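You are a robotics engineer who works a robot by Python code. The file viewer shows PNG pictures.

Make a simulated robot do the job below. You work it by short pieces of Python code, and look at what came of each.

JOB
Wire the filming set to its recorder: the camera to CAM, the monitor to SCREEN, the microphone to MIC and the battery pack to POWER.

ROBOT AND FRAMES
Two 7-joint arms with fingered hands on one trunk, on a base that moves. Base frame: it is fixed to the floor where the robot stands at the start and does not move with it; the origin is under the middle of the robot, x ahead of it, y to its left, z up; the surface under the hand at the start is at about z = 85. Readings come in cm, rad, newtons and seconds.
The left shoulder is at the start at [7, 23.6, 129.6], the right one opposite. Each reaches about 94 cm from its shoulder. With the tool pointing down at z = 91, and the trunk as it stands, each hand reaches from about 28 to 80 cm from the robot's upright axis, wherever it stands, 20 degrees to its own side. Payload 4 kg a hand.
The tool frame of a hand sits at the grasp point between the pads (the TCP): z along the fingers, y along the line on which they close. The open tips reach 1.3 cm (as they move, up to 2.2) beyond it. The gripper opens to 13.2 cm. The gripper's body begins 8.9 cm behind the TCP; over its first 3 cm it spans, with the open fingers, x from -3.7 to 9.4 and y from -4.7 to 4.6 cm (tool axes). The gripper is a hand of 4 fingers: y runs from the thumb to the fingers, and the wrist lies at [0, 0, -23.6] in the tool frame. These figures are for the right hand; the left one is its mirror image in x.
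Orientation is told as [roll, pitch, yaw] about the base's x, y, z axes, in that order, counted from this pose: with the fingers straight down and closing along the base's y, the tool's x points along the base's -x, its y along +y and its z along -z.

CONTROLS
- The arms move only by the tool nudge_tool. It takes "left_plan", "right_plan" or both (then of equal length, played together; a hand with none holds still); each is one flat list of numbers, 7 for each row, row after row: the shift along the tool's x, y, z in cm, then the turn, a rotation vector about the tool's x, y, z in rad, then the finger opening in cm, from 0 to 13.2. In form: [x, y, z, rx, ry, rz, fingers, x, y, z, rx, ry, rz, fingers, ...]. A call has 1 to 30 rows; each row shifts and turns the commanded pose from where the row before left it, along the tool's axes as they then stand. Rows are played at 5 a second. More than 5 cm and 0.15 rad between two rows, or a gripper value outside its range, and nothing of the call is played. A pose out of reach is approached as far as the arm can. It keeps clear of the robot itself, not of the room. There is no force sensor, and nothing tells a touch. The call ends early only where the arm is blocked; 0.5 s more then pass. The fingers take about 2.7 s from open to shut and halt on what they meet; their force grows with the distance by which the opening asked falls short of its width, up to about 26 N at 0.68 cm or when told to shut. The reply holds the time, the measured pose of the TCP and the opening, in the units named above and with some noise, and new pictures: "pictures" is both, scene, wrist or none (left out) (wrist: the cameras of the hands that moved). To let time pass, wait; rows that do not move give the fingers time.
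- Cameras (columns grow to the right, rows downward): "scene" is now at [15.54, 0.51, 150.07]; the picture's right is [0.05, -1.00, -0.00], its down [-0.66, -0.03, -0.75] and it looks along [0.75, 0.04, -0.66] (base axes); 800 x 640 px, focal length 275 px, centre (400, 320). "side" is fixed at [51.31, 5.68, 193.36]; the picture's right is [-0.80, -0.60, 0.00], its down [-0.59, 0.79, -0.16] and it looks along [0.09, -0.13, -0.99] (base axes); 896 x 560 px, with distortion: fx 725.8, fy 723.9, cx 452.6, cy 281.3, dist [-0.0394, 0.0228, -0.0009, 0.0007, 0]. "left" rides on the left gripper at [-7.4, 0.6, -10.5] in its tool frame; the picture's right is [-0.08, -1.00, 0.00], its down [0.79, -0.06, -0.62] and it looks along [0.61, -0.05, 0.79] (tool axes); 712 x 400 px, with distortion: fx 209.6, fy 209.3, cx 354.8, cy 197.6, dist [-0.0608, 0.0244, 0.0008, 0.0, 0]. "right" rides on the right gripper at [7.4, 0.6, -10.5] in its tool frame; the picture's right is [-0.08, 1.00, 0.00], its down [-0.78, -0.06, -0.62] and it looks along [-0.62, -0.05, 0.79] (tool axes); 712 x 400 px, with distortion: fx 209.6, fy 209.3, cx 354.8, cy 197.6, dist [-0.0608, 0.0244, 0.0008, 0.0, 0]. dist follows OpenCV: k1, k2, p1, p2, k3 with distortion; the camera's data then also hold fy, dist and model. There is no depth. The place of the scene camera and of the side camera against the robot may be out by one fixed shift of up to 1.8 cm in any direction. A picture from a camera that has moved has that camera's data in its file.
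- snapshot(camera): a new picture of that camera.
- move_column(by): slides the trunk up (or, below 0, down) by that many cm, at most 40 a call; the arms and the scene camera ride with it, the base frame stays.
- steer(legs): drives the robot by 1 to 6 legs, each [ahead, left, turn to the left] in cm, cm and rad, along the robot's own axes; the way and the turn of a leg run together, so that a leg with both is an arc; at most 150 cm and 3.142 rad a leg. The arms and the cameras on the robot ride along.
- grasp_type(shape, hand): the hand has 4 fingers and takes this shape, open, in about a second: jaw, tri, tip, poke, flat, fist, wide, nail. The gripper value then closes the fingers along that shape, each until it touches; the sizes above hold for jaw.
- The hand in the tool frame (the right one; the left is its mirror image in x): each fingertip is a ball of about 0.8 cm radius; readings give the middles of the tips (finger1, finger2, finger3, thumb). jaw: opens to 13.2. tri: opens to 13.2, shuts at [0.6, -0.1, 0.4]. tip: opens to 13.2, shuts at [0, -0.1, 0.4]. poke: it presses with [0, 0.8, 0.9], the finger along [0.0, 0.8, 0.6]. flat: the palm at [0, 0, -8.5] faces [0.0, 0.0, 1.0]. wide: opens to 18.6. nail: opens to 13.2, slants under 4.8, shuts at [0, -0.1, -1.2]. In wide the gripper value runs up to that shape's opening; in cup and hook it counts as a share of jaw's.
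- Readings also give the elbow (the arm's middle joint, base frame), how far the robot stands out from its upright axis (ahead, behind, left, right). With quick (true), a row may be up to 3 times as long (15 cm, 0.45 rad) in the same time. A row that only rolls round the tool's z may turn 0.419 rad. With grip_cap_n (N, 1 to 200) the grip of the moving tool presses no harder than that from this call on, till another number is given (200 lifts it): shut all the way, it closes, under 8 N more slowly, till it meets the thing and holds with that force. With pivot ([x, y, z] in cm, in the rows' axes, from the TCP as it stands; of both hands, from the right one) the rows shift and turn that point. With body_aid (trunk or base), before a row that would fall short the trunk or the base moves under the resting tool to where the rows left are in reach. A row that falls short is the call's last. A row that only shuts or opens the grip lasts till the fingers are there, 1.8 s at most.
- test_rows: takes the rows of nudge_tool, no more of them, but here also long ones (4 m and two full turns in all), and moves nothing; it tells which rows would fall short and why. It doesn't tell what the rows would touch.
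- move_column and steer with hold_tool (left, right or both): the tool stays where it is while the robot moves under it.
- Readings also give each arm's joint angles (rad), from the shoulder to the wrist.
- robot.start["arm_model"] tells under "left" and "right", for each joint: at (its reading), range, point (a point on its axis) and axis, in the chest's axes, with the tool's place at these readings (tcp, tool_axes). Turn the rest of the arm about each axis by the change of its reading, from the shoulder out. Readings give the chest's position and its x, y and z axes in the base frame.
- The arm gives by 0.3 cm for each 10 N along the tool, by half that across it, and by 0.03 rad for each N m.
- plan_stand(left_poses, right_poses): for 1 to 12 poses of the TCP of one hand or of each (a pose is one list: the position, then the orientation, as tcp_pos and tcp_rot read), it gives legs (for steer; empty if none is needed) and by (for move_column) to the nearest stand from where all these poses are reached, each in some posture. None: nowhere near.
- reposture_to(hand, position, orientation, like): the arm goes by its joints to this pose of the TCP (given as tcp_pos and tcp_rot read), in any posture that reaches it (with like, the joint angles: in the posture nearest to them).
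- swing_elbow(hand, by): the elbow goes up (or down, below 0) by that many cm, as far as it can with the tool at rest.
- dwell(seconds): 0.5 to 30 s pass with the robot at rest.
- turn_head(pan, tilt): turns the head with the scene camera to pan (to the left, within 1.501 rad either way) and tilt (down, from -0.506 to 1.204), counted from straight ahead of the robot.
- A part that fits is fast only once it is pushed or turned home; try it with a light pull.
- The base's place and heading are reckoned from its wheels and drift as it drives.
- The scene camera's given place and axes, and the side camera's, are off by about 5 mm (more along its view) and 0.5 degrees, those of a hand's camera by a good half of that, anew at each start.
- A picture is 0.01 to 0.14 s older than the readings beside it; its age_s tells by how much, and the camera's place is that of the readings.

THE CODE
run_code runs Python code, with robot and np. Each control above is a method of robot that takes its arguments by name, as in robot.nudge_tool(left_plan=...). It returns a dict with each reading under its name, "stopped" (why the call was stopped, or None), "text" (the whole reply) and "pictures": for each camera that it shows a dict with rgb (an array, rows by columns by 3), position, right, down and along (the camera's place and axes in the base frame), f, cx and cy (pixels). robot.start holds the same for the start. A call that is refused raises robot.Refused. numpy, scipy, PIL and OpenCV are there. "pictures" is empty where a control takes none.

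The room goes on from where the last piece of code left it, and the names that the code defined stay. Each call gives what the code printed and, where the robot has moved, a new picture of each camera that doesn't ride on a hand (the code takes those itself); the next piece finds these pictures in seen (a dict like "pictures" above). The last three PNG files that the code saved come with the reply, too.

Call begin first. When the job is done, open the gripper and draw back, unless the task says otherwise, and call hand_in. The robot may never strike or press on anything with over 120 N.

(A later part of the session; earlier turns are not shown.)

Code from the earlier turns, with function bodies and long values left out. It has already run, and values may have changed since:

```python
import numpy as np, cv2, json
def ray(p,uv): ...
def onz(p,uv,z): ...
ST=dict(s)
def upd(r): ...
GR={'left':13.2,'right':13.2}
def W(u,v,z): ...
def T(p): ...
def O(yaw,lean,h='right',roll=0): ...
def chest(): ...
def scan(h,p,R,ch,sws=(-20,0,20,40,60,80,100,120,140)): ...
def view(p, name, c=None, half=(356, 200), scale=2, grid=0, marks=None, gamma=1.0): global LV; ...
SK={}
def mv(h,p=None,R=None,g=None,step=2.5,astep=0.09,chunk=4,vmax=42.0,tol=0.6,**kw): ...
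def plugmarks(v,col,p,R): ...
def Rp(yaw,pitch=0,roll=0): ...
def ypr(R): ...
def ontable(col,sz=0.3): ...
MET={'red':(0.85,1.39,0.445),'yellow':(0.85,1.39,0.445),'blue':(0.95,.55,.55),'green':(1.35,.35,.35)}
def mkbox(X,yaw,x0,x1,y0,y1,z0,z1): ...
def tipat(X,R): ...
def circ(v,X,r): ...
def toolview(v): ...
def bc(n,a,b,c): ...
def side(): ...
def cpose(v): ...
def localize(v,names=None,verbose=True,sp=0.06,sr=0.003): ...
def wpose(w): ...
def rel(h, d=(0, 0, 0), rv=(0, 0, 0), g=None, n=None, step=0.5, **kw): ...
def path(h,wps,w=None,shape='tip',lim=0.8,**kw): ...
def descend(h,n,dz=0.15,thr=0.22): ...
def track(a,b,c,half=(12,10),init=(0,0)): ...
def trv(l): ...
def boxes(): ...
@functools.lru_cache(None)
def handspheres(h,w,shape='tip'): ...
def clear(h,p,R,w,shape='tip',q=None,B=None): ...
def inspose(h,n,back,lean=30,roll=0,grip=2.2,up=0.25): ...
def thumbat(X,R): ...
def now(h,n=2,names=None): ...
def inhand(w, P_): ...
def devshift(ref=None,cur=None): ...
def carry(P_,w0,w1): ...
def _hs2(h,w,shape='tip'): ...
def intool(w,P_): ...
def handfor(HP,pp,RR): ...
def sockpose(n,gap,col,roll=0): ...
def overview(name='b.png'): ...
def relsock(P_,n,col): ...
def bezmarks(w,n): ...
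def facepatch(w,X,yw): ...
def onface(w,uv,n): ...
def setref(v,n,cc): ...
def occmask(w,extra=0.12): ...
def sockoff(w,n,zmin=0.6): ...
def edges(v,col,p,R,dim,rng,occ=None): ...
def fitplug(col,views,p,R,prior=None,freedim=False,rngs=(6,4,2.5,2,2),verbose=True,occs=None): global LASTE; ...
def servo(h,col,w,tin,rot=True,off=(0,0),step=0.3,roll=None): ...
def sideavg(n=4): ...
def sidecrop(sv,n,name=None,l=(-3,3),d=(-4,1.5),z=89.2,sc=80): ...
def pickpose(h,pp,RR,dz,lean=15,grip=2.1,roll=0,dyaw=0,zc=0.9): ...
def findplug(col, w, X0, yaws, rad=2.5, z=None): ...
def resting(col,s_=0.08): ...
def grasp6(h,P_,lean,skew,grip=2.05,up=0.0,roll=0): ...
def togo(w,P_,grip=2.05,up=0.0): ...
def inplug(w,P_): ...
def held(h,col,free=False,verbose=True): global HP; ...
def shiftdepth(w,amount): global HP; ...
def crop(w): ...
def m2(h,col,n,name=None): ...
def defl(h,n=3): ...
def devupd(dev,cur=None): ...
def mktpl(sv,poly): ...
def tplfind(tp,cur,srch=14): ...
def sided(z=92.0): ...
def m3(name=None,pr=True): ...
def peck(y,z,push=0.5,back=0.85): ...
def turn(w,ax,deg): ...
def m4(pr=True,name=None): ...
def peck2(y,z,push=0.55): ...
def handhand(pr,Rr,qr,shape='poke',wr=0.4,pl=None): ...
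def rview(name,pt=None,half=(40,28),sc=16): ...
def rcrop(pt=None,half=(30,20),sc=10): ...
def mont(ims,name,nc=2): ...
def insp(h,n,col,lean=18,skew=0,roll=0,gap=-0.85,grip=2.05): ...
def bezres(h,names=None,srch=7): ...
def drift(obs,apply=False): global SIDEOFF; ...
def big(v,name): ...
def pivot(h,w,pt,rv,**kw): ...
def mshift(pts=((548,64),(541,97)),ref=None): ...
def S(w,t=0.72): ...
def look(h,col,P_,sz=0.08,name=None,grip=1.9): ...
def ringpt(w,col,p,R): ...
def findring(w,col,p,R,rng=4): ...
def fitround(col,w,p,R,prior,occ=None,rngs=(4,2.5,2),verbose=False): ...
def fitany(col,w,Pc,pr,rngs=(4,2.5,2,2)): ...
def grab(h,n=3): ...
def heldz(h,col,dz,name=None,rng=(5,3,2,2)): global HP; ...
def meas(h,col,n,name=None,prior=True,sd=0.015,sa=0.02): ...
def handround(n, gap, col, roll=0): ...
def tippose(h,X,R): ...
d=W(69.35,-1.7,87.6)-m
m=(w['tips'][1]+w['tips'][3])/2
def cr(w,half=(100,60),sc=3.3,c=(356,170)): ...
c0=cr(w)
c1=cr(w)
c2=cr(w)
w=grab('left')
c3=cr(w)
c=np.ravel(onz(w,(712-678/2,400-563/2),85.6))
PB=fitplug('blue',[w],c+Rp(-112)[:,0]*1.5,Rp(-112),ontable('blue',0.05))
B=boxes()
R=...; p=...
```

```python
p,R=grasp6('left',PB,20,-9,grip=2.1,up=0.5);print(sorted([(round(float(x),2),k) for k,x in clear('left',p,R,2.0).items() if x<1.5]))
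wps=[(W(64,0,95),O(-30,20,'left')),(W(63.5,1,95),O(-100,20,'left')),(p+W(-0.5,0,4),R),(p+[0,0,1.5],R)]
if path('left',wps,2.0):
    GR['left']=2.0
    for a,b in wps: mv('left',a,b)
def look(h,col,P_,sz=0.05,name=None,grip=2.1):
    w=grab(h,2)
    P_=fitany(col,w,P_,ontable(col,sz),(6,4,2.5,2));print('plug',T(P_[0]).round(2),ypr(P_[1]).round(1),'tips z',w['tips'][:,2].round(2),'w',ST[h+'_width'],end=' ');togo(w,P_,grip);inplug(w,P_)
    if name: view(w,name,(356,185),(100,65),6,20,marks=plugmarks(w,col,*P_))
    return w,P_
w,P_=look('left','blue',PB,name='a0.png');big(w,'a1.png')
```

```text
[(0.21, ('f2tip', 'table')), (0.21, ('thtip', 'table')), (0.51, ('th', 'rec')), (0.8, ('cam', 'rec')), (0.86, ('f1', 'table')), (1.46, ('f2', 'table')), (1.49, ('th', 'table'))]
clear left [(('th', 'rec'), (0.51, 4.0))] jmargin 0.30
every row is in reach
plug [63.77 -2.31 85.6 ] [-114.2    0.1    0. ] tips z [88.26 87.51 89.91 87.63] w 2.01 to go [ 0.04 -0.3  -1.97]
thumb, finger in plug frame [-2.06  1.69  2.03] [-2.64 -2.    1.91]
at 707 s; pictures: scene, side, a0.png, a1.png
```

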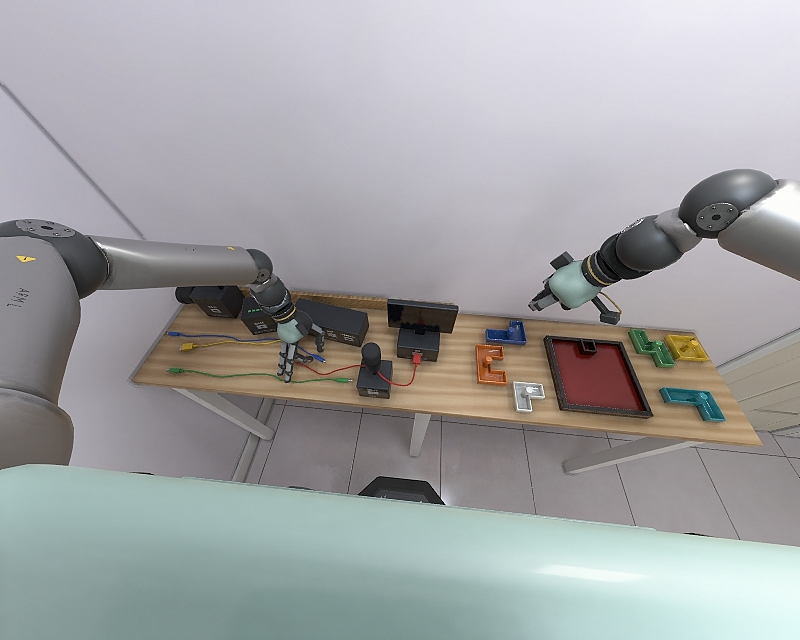

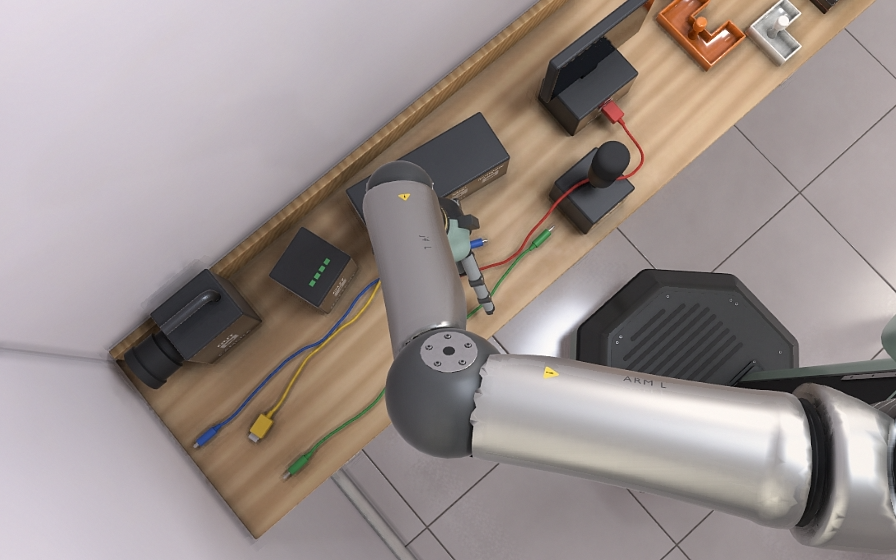

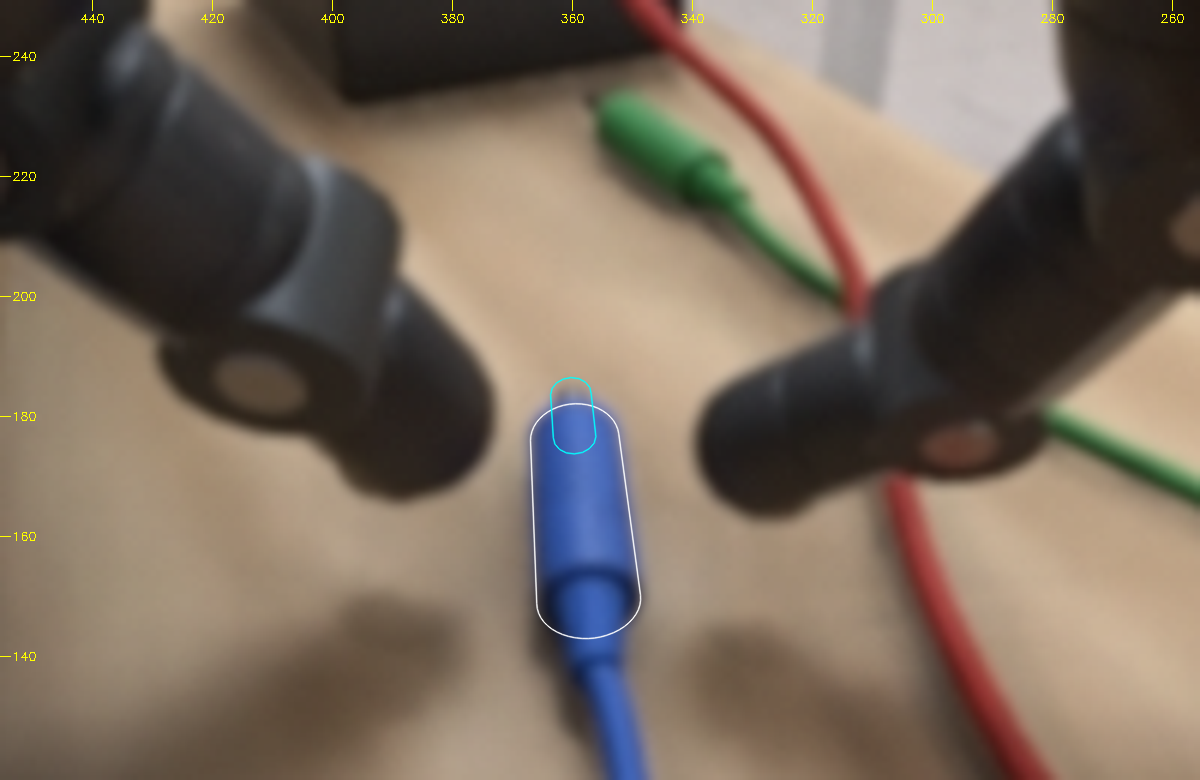

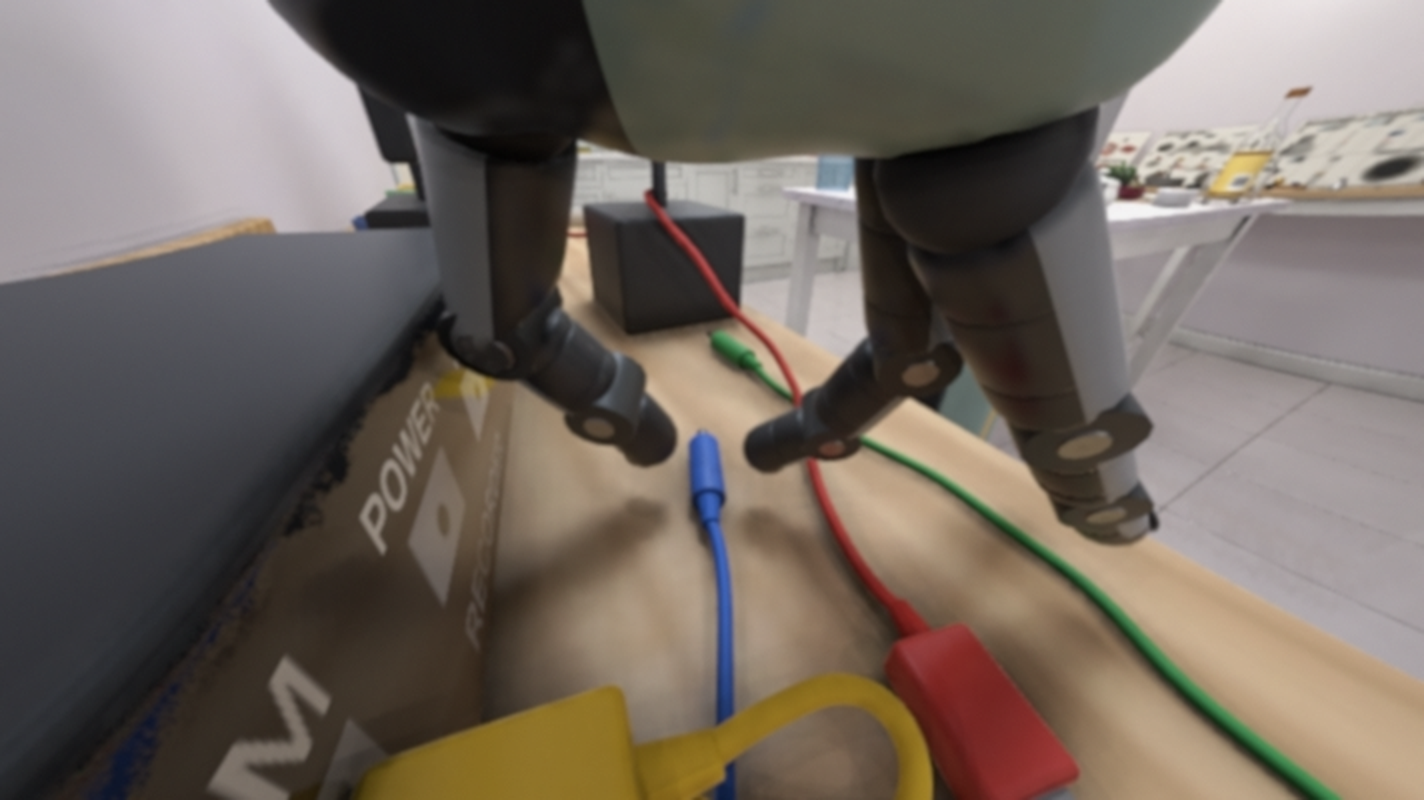

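```python
d=togo(w,P_,2.1);d[2]=-0.9
rel('left',d,P_[1][:,0]*np.radians(1.5),g=1.9)
w,P_=look('left','blue',P_)
d=togo(w,P_,2.1);d[2]=0;rel('left',d)
o=descend('left',8,0.13,0.2)
w,P_=look('left','blue',P_,name='a0.png');print(mshift(((350,195),(478,113))))
```

```text
to go [ 0.04 -0.3  -1.97]
plug [63.84 -2.12 85.6 ] [-114.2    0.1    0. ] tips z [87.14 86.5  88.76 86.86] w 1.91 to go [ 0.02  0.05 -1.08]
thumb, finger in plug frame [-1.85  1.77  1.26] [-2.24 -1.77  0.9 ]
to go [ 0.02  0.05 -1.08]
 0 [64.66 -0.07 87.09] lag 0.00 tipz 86.71 87.13 [0. 0. 0. 0. 0. 0. 0. 0. 0.] 1.91
 1 [64.51 -0.07 87.01] lag 0.05 tipz 86.64 87.09 [0. 0. 0. 0. 0. 0. 0. 0. 0.] 1.91
 2 [64.61 -0.14 86.79] lag -0.04 tipz 86.41 86.78 [0. 0. 0. 0. 0. 0. 0. 0. 0.] 1.91
 3 [64.67 -0.01 86.68] lag -0.01 tipz 86.31 86.63 [0. 0. 0. 0. 0. 0. 0. 0. 0.] 1.91
 4 [64.65 -0.12 86.65] lag 0.08 tipz 86.28 86.63 [0. 0. 0. 0. 0. 0. 0. 0. 0.] 1.91
 5 [64.68 -0.13 86.61] lag 0.17 tipz 86.23 86.58 [0. 0. 0. 0. 0. 0. 0. 0. 0.] 1.95
 6 [64.63 -0.12 86.59] lag 0.28 tipz 86.22 86.63 [0. 0. 0. 0. 0. 0. 0. 0. 0.] 1.99
plug [63.72 -2.24 85.61] [-114.5    0.1    0. ] tips z [86.67 86.02 88.28 86.27] w 1.87 to go [-0.08  0.03 -0.55]
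thumb, finger in plug frame [-1.87  1.87  0.67] [-2.33 -1.69  0.42]
[[-0.19, -0.46], [0.2, 0.13]]
at 715 s; pictures: scene, side, a0.png
```

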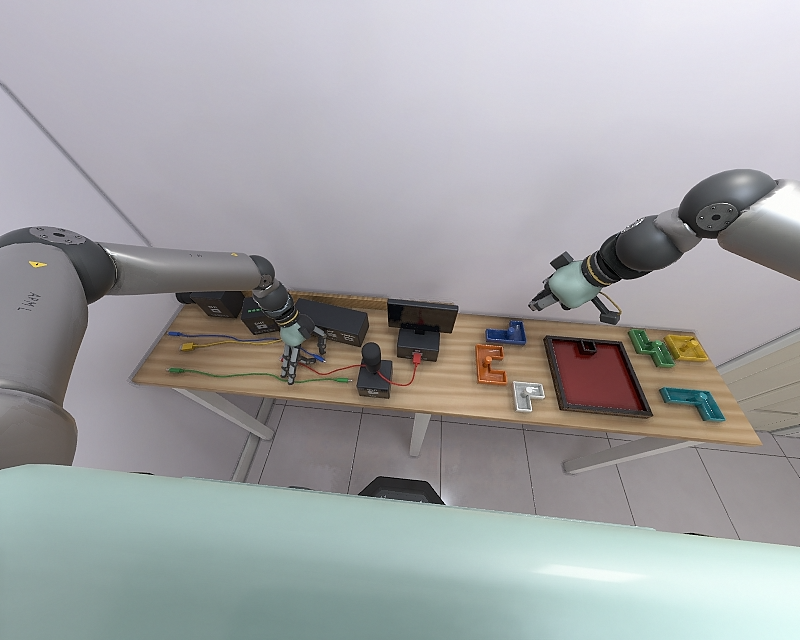

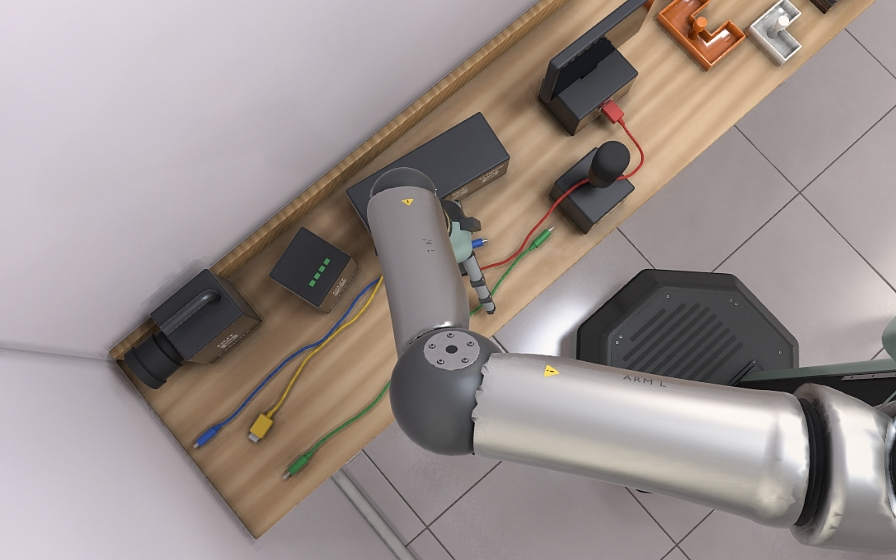

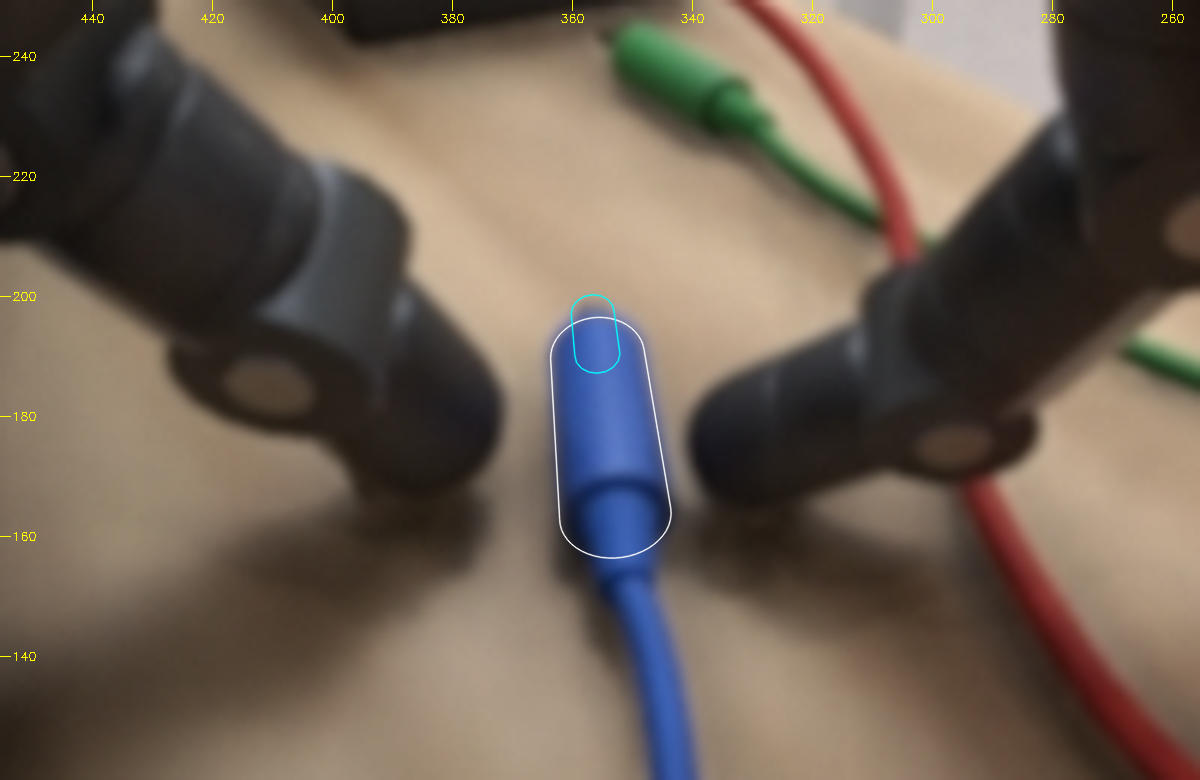

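```python
rel('left',(0,0,0.1))
rel('left',g=0.2,grip_cap_n=5,n=1);upd(robot.dwell(seconds=1))
w,P_=look('left','blue',P_,name='a0.png');HP=intool(w,P_);print(ST['left_fingertips'])
rel('left',(0,0,1.2),step=.3)
w=heldz('left','blue',0.55);print(ST['left_fingertips'])
rel('left',g=0.0,grip_cap_n=20,n=2);upd(robot.dwell(seconds=1))
w=heldz('left','blue',0.55,'a1.png');print(ST['left_fingertips'])
```

```text
plug [63.98 -2.23 85.6 ] [-115.     0.2    0. ] tips z [85.66 86.15 87.26 86.18] w 0.52 to go [ 0.19 -0.02 -0.57]
thumb, finger in plug frame [-1.91  0.93  0.59] [-2.16 -1.3   0.55]
[[-2.24, 8.89, -0.05], [0.04, 1.09, 0.44], [2.33, 8.79, -0.09], [-0.01, -1.16, 0.44]]
plug [63.87 -2.17 86.73] [-114.8   -0.9   -0. ] w 0.0 thumb, finger in plug frame [-2.16  0.55  0.64] [-2.4  -0.86  0.46]
[[-2.29, 9.08, -0.36], [-0.06, 0.66, 0.43], [2.28, 8.41, 0.12], [0.03, -0.77, 0.31]]
plug [64.02 -1.61 86.74] [-117.3   -2.    -0.1] w 0.0 thumb, finger in plug frame [-1.76  0.39  0.65] [-1.72 -0.82  0.45]
[[-2.25, 7.81, 0.32], [0.03, 0.64, 0.42], [2.33, 7.82, 0.44], [-0.06, -0.57, 0.21]]
at 722 s; pictures: scene, side, a0.png, a1.png
```

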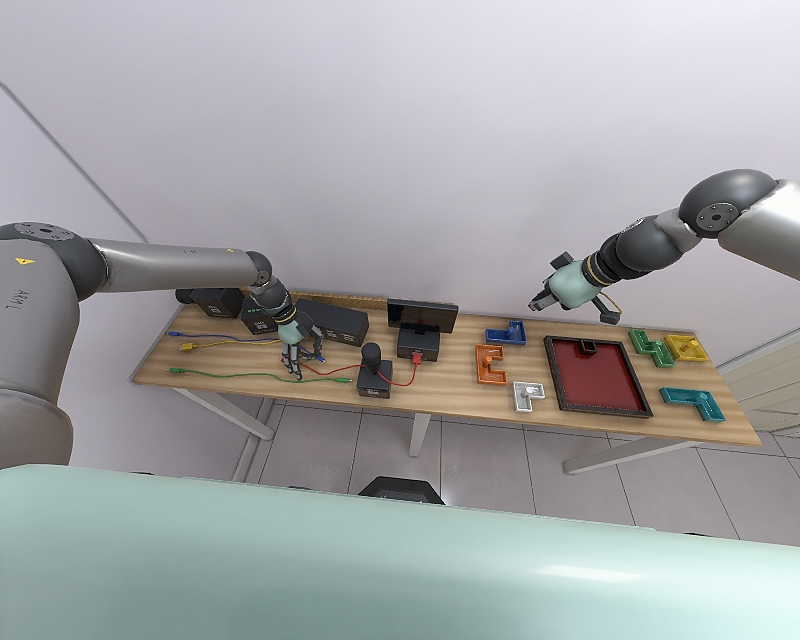

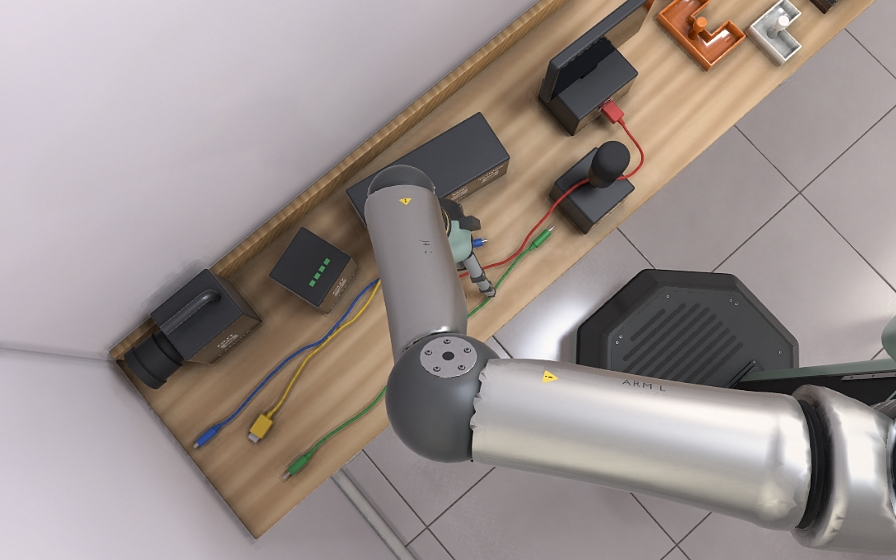

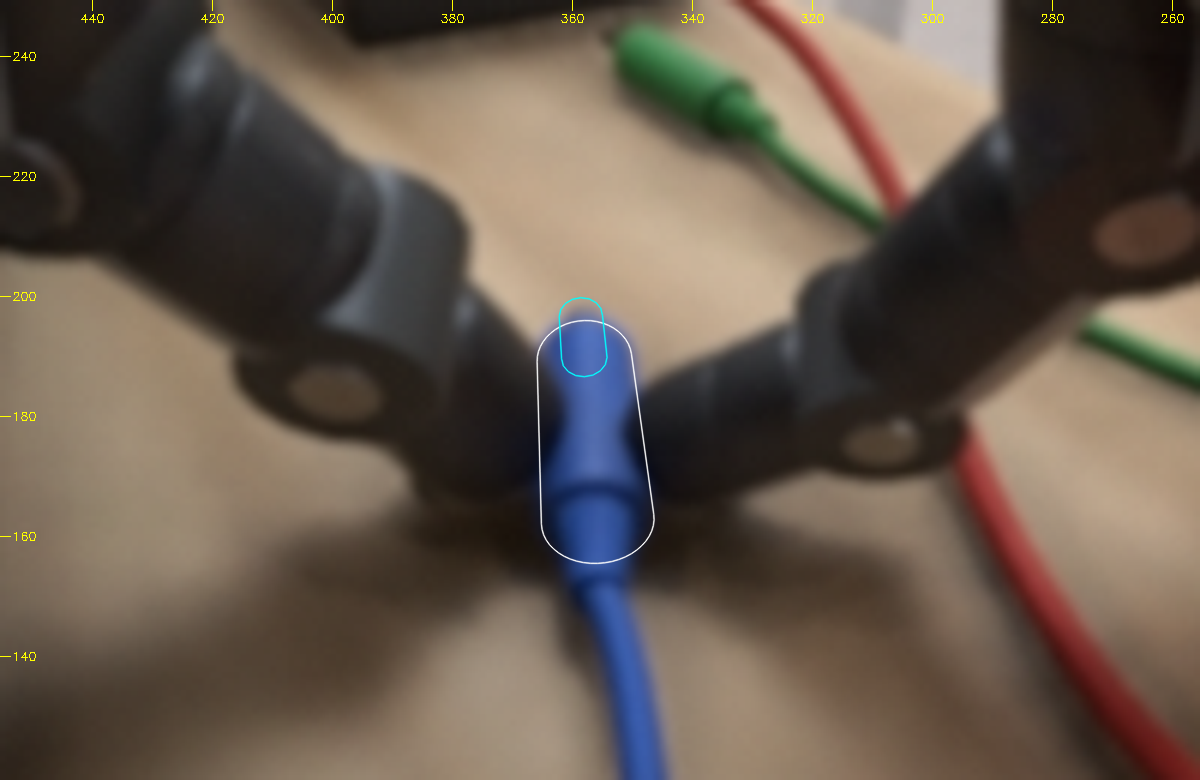

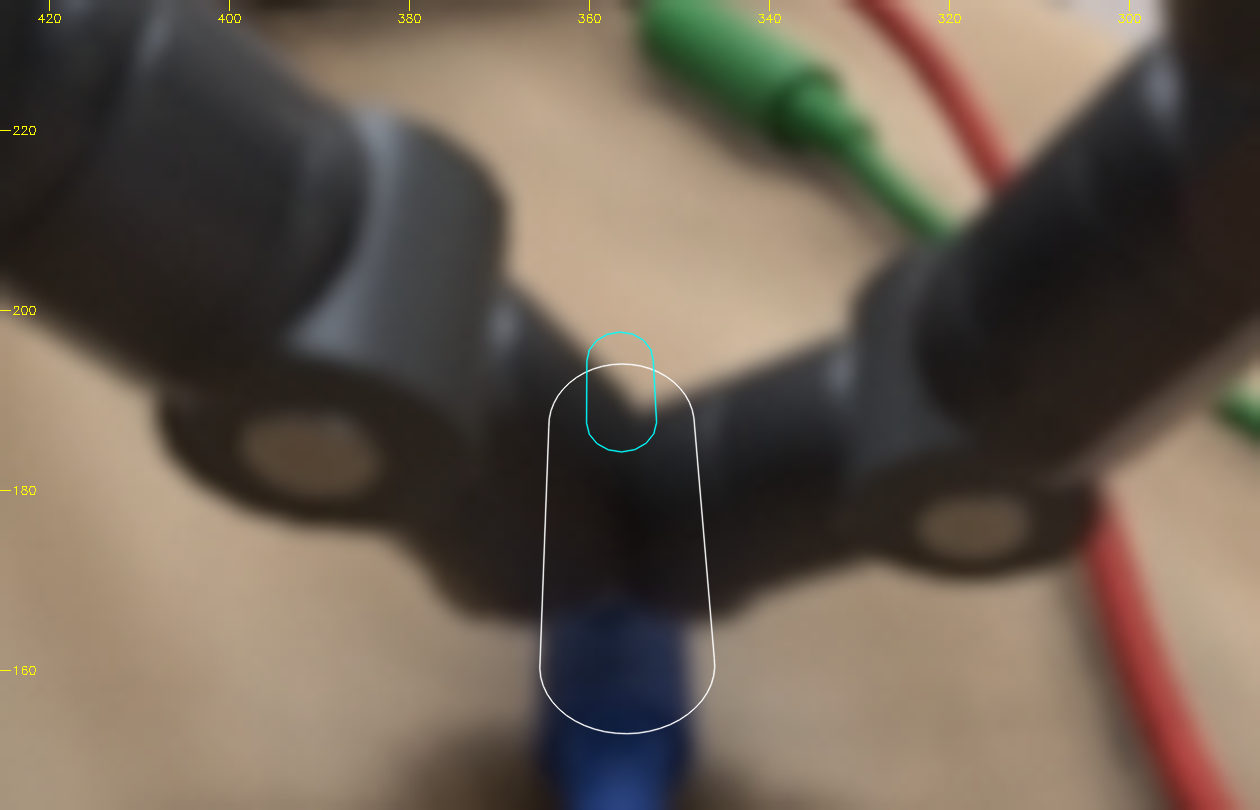

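```python
rel('left',(0,0,3),step=.7,g=2.0)
wps=[(W(62,0,96),O(-110,8,'left'))]
if path('left',wps,6): mv('left',*wps[0])
upd(robot.grasp_type(shape='nail',hand='left'));print(ST['left_width'],ST['left_fingertips']);ims=[]
for g in (4.8,3.0,2.1,1.1):
    rel('left',g=g,n=1,grip_cap_n=20);upd(robot.dwell(seconds=.6));print(g,ST['left_width'],ST['left_fingertips']);w=grab('left',1);ims.append(cr(w,(150,90),2.2,(356,210)))
mont(ims,'a0.png')
```

```text
clear left [] jmargin 0.39
every row is in reach
12.49 [[-2.34, 10.27, -1.3], [0.0, 7.27, 0.6], [2.26, 10.19, -1.32], [-0.04, -7.08, 0.57]]
4.8 4.91 [[-2.34, 10.07, -1.04], [0.08, 3.16, -1.06], [2.3, 10.33, -1.16], [-0.02, -3.37, -1.23]]
3.0 2.97 [[-2.29, 9.93, -0.86], [-0.02, 2.34, -1.11], [2.32, 10.28, -1.13], [0.06, -2.5, -1.33]]
2.1 2.09 [[-2.33, 10.17, -1.19], [-0.02, 1.81, -1.04], [2.3, 10.04, -0.99], [0.03, -2.06, -1.31]]
1.1 1.12 [[-2.27, 10.12, -1.09], [0.05, 1.33, -1.08], [2.33, 10.17, -1.21], [0.01, -1.5, -1.16]]
at 737 s; pictures: scene, side, a0.png
```

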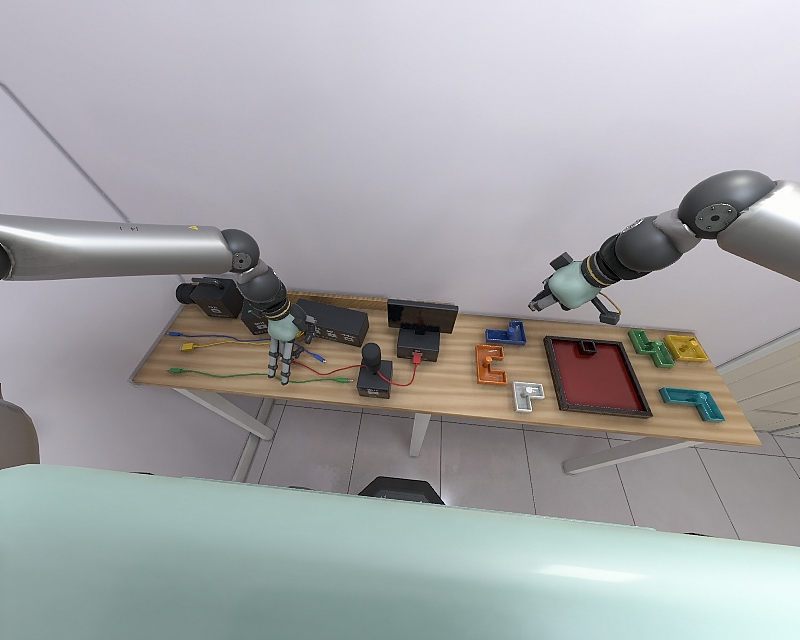

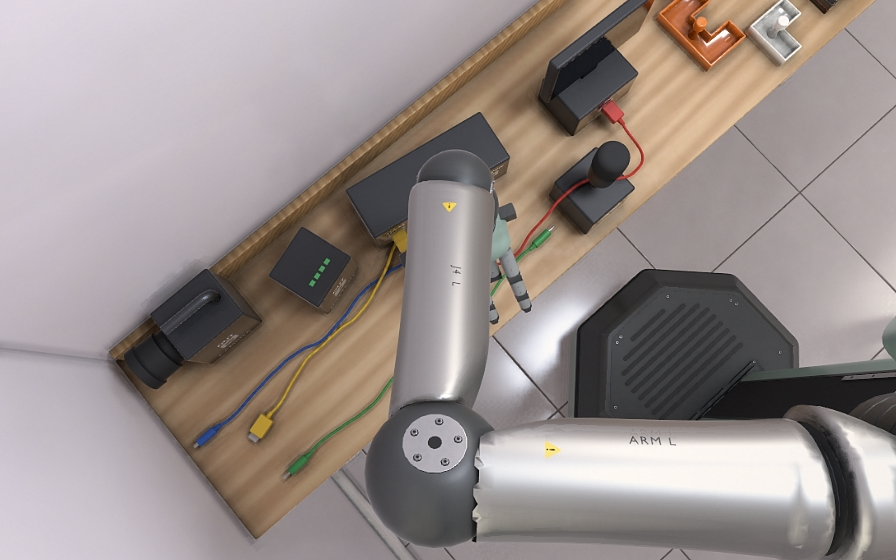

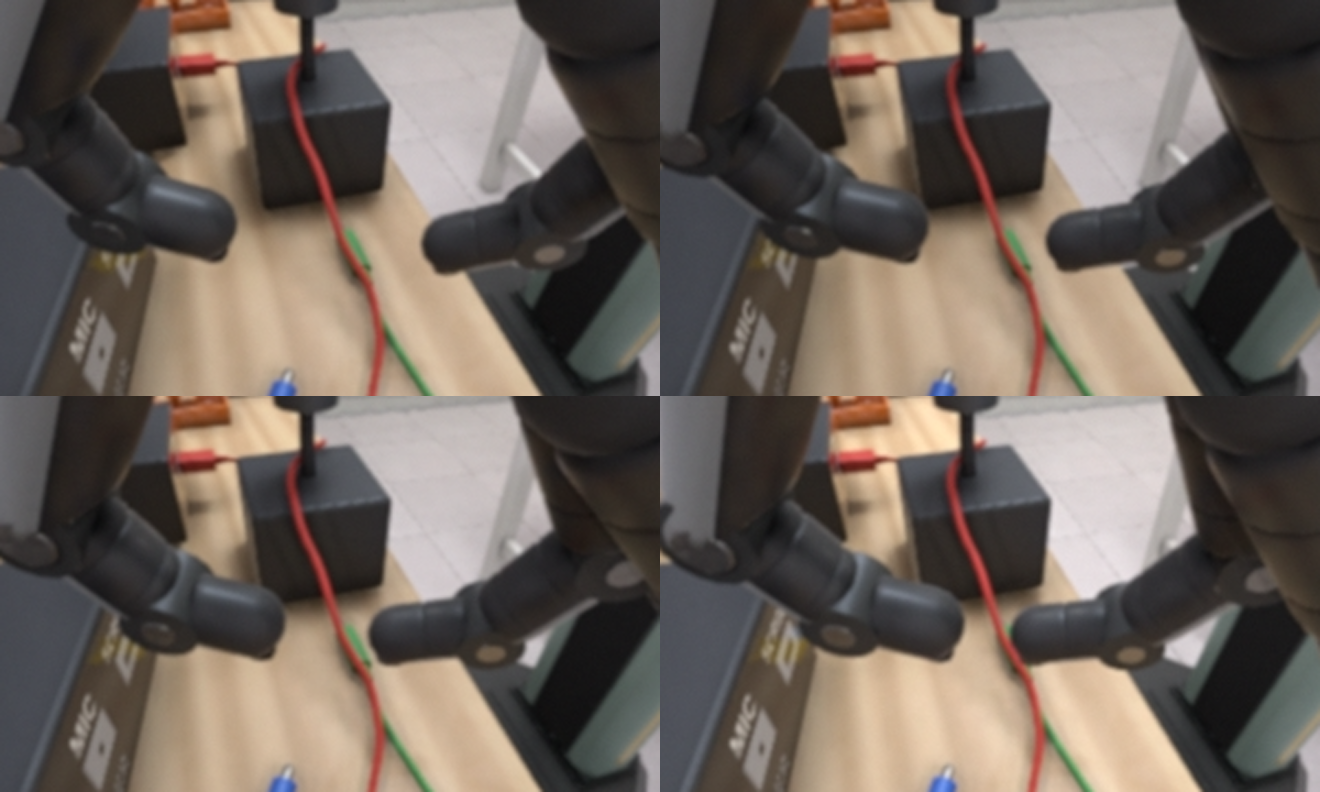

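```python
tv=toolview(w['raw'])
for nm,uv in dict(thPIP=(493.3,228.6),thDIP=(433.3,190.9),fPIP=(221.9,217.7),fDIP=(283.3,182.7)).items():
    d=np.ravel(ray(tv,uv));o_=np.array(tv['position']);t=(-1.05-o_[0])/d[0];print(nm,(o_+d*t).round(2))
PB=fitplug('blue',[w],W(63.8,-2.2,85.6),Rp(-115),ontable('blue',0.05));print(T(PB[0]),ypr(PB[1]));view(w,'a0.png',(356,110),(100,65),6,20,marks=plugmarks(w,'blue',*PB))
```

```text
thPIP [-1.05 -6.14 -4.38]
thDIP [-1.05 -4.17 -1.79]
fPIP [-1.05  5.34 -4.64]
fDIP [-1.05  3.59 -1.94]
blue n [81] rms px 0.14 bias 0.03 sd [0.017 0.028 0.048] [0.2 0.2 0.5] 
[63.643 -2.176 85.584] [-117.136   -0.004    0.001]
at 737 s; pictures: a0.png
```

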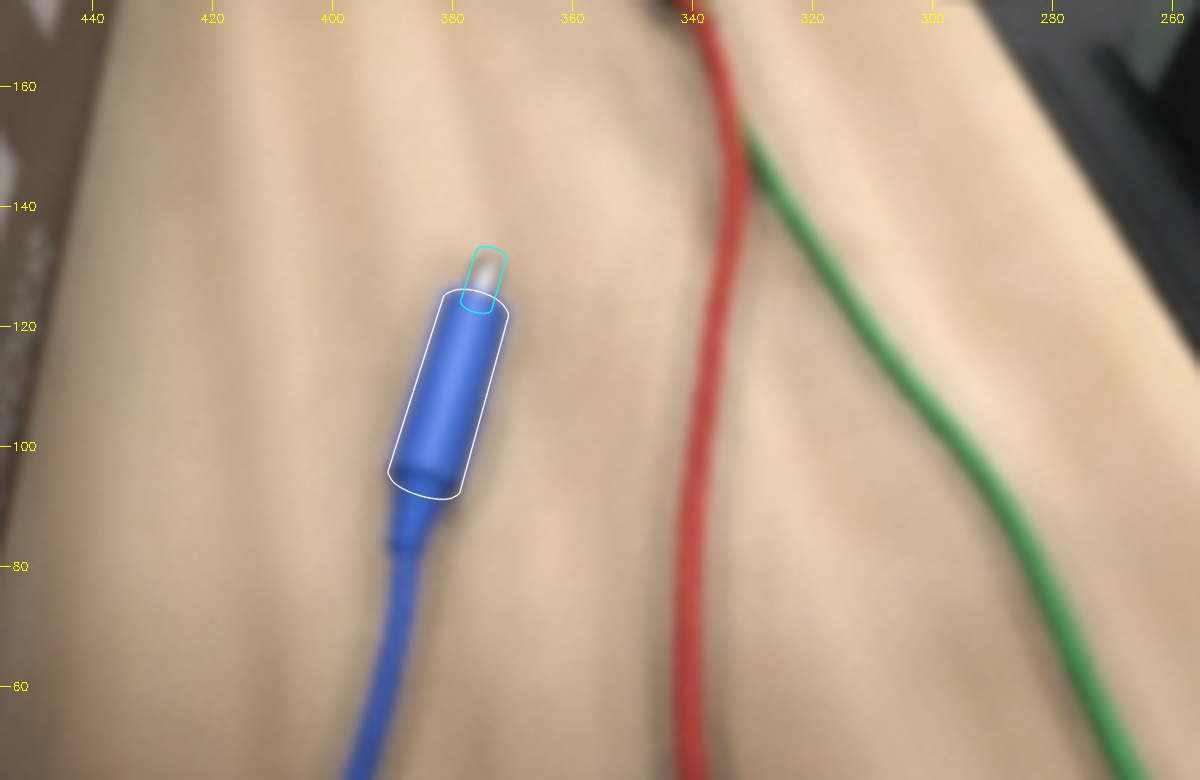

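```python
upd(robot.grasp_type(shape='tip',hand='left'));rel('left',g=1.9,n=1,grip_cap_n=20)
p,R=grasp6('left',PB,3,-8,grip=2.1,up=0.45,roll=1.5);print(sorted([(round(float(x),2),k) for k,x in clear('left',p,R,2.0).items() if x<1.5]))
wps=[(p+W(-0.5,0,4),R),(p+[0,0,1.2],R)]
if path('left',wps,2.0):
    for a,b in wps: mv('left',a,b)
w,P_=look('left','blue',PB)
d=togo(w,P_,2.1);d[2]=-0.6;rel('left',d)
w,P_=look('left','blue',P_)
d=togo(w,P_,2.1);d[2]=0;rel('left',d)
o=descend('left',8,0.13,0.25)
w,P_=look('left','blue',P_,name='a0.png')
```

```text
[(0.18, ('f2tip', 'table')), (0.28, ('thtip', 'table')), (1.09, ('th', 'rec')), (1.37, ('f1', 'table')), (1.48, ('f2', 'table'))]
clear left [] jmargin 0.36
every row is in reach
plug [63.93 -2.12 85.6 ] [-117.2    0.1    0. ] tips z [88.19 87.02 88.61 87.11] w 1.91 to go [ 0.18 -0.08 -1.47]
thumb, finger in plug frame [-1.85  1.65  1.51] [-2.32 -2.04  1.42]
to go [ 0.18 -0.08 -1.47]
plug [63.68 -2.22 85.6 ] [-117.5    0.1    0. ] tips z [87.61 86.45 88.03 86.54] w 1.91 to go [-0.1  -0.01 -0.9 ]
thumb, finger in plug frame [-1.93  1.93  0.94] [-2.38 -1.76  0.85]
to go [-0.1  -0.01 -0.9 ]
 0 [64.87 -0.25 87.07] lag 0.00 tipz 86.67 87.06 [0. 0. 0. 0. 0. 0. 0. 0. 0.] 1.91
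 1 [64.71 -0.31 86.88] lag -0.05 tipz 86.48 86.87 [0. 0. 0. 0. 0. 0. 0. 0. 0.] 1.91
 2 [64.8  -0.34 86.66] lag -0.15 tipz 86.26 86.65 [0. 0. 0. 0. 0. 0. 0. 0. 0.] 1.91
 3 [64.67 -0.29 86.68] lag 0.00 tipz 86.28 86.57 [0. 0. 0. 0. 0. 0. 0. 0. 0.] 1.91
 4 [64.73 -0.3  86.45] lag -0.09 tipz 86.06 86.55 [ 0.    0.    0.    0.04 -0.11 -0.01  0.    0.    0.  ] 1.88
 5 [64.71 -0.3  86.41] lag -0.01 tipz 86.01 86.5 [ 0.    0.    0.    0.04 -0.11 -0.01  0.    0.    0.  ] 1.95
 6 [64.7  -0.21 86.45] lag 0.16 tipz 86.05 86.41 [ 0.    0.    0.   -0.1  -0.12 -0.01  0.    0.    0.  ] 1.97
plug [63.75 -2.13 85.61] [-117.5    0.1    0. ] tips z [87.15 85.94 87.57 86.01] w 1.96 to go [-0.08 -0.02 -0.37]
thumb, finger in plug frame [-1.88  1.84  0.4 ] [-2.43 -1.72  0.34]
at 752 s; pictures: scene, side, a0.png
```

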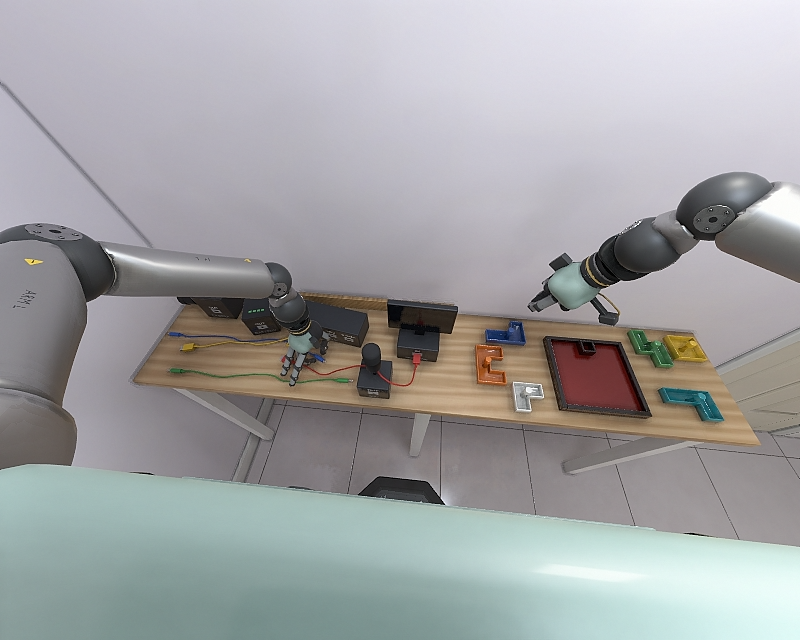

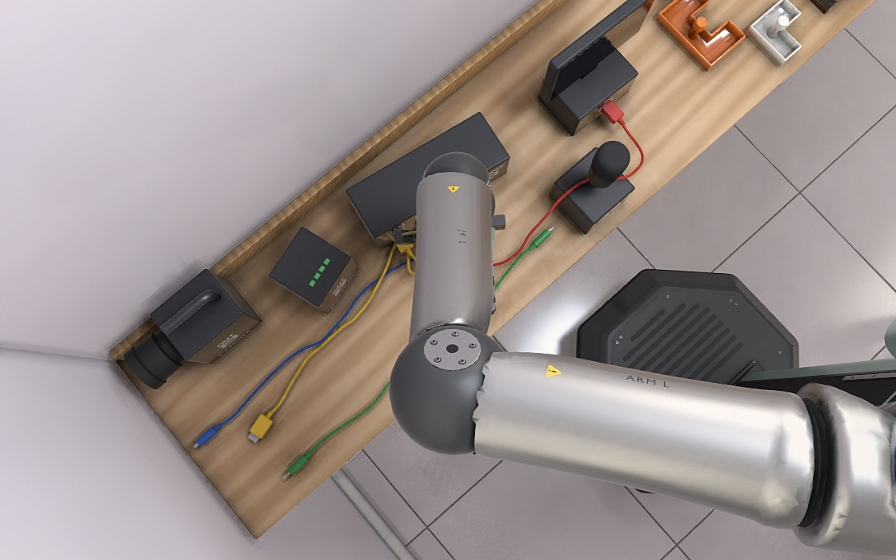

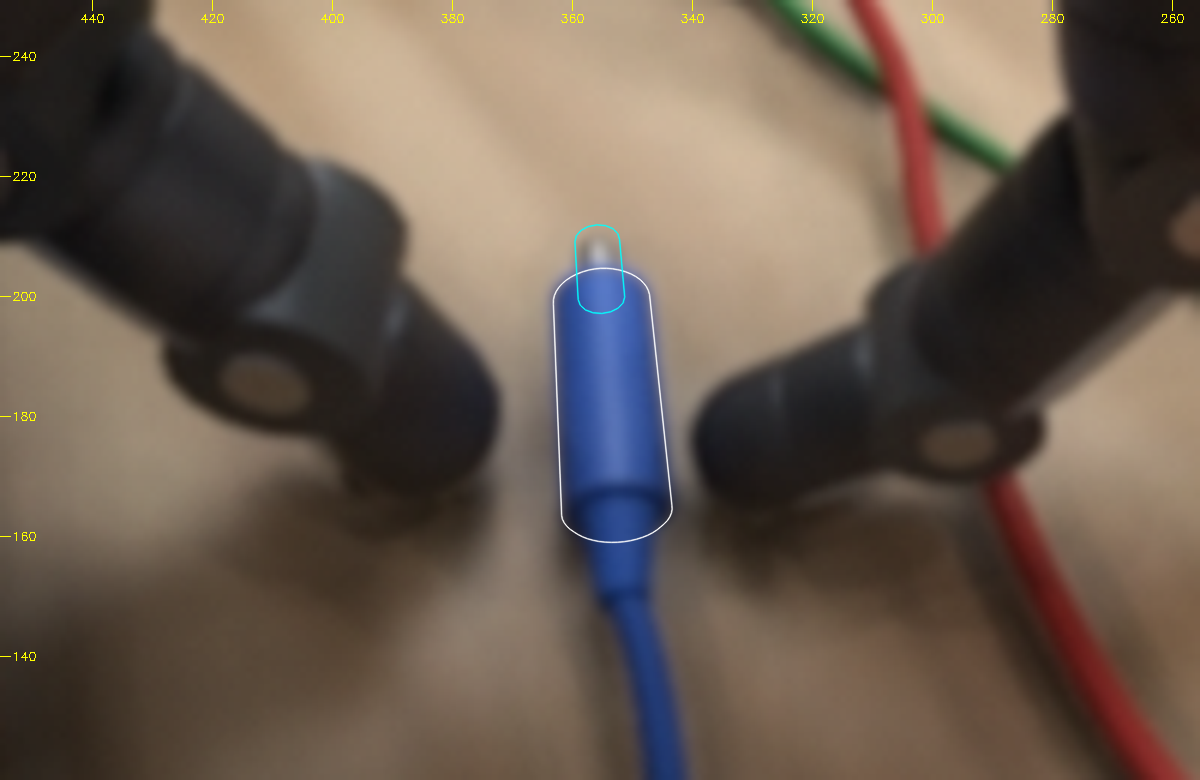

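```python
rel('left',g=0.3,grip_cap_n=5,n=1);upd(robot.dwell(seconds=1))
w,P_=look('left','blue',P_,name='a0.png');HP=intool(w,P_);print(ST['left_fingertips'])
rel('left',(0,0,1.2),step=.3)
w=heldz('left','blue',0.4);print(ST['left_fingertips'])
if ST['left_width']>0.6:
    for cap in (12,22):
        rel('left',g=0.0,grip_cap_n=cap,n=2);upd(robot.dwell(seconds=1));print(ST['left_width'],ST['left_fingertips'])
w=heldz('left','blue',0.4,'a1.png')
```

```text
plug [63.98 -2.32 85.62] [-117.7    0.2    0. ] tips z [86.47 86.   86.29 86.24] w 0.85 to go [ 0.09 -0.15 -0.5 ]
thumb, finger in plug frame [-2.02  1.07  0.62] [-2.36 -1.36  0.39]
[[-2.32, 9.19, -0.31], [-0.01, 1.24, 0.51], [2.31, 8.27, 0.12], [0.01, -1.22, 0.35]]
plug [63.98 -2.26 86.73] [-118.9    1.2   -0.2] w 0.8 thumb, finger in plug frame [-1.95  1.07  0.51] [-2.24 -1.37  0.29]
[[-2.32, 9.19, -0.31], [-0.01, 1.24, 0.51], [2.26, 8.3, 0.18], [0.01, -1.22, 0.35]]
0.7 [[-2.3, 7.86, 0.37], [0.04, 1.09, 0.52], [2.3, 7.83, 0.41], [-0.02, -1.09, 0.27]]
0.01 [[-2.33, 9.29, -0.45], [-0.05, 0.52, 0.39], [2.32, 9.34, -0.4], [0.06, -0.56, 0.2]]
plug [64.19 -2.16 86.95] [-120.3    3.9   -0.1] w 0.01 thumb, finger in plug frame [-1.78  0.22  0.51] [-1.99 -0.84  0.29]
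at 761 s; pictures: scene, side, a0.png, a1.png
```

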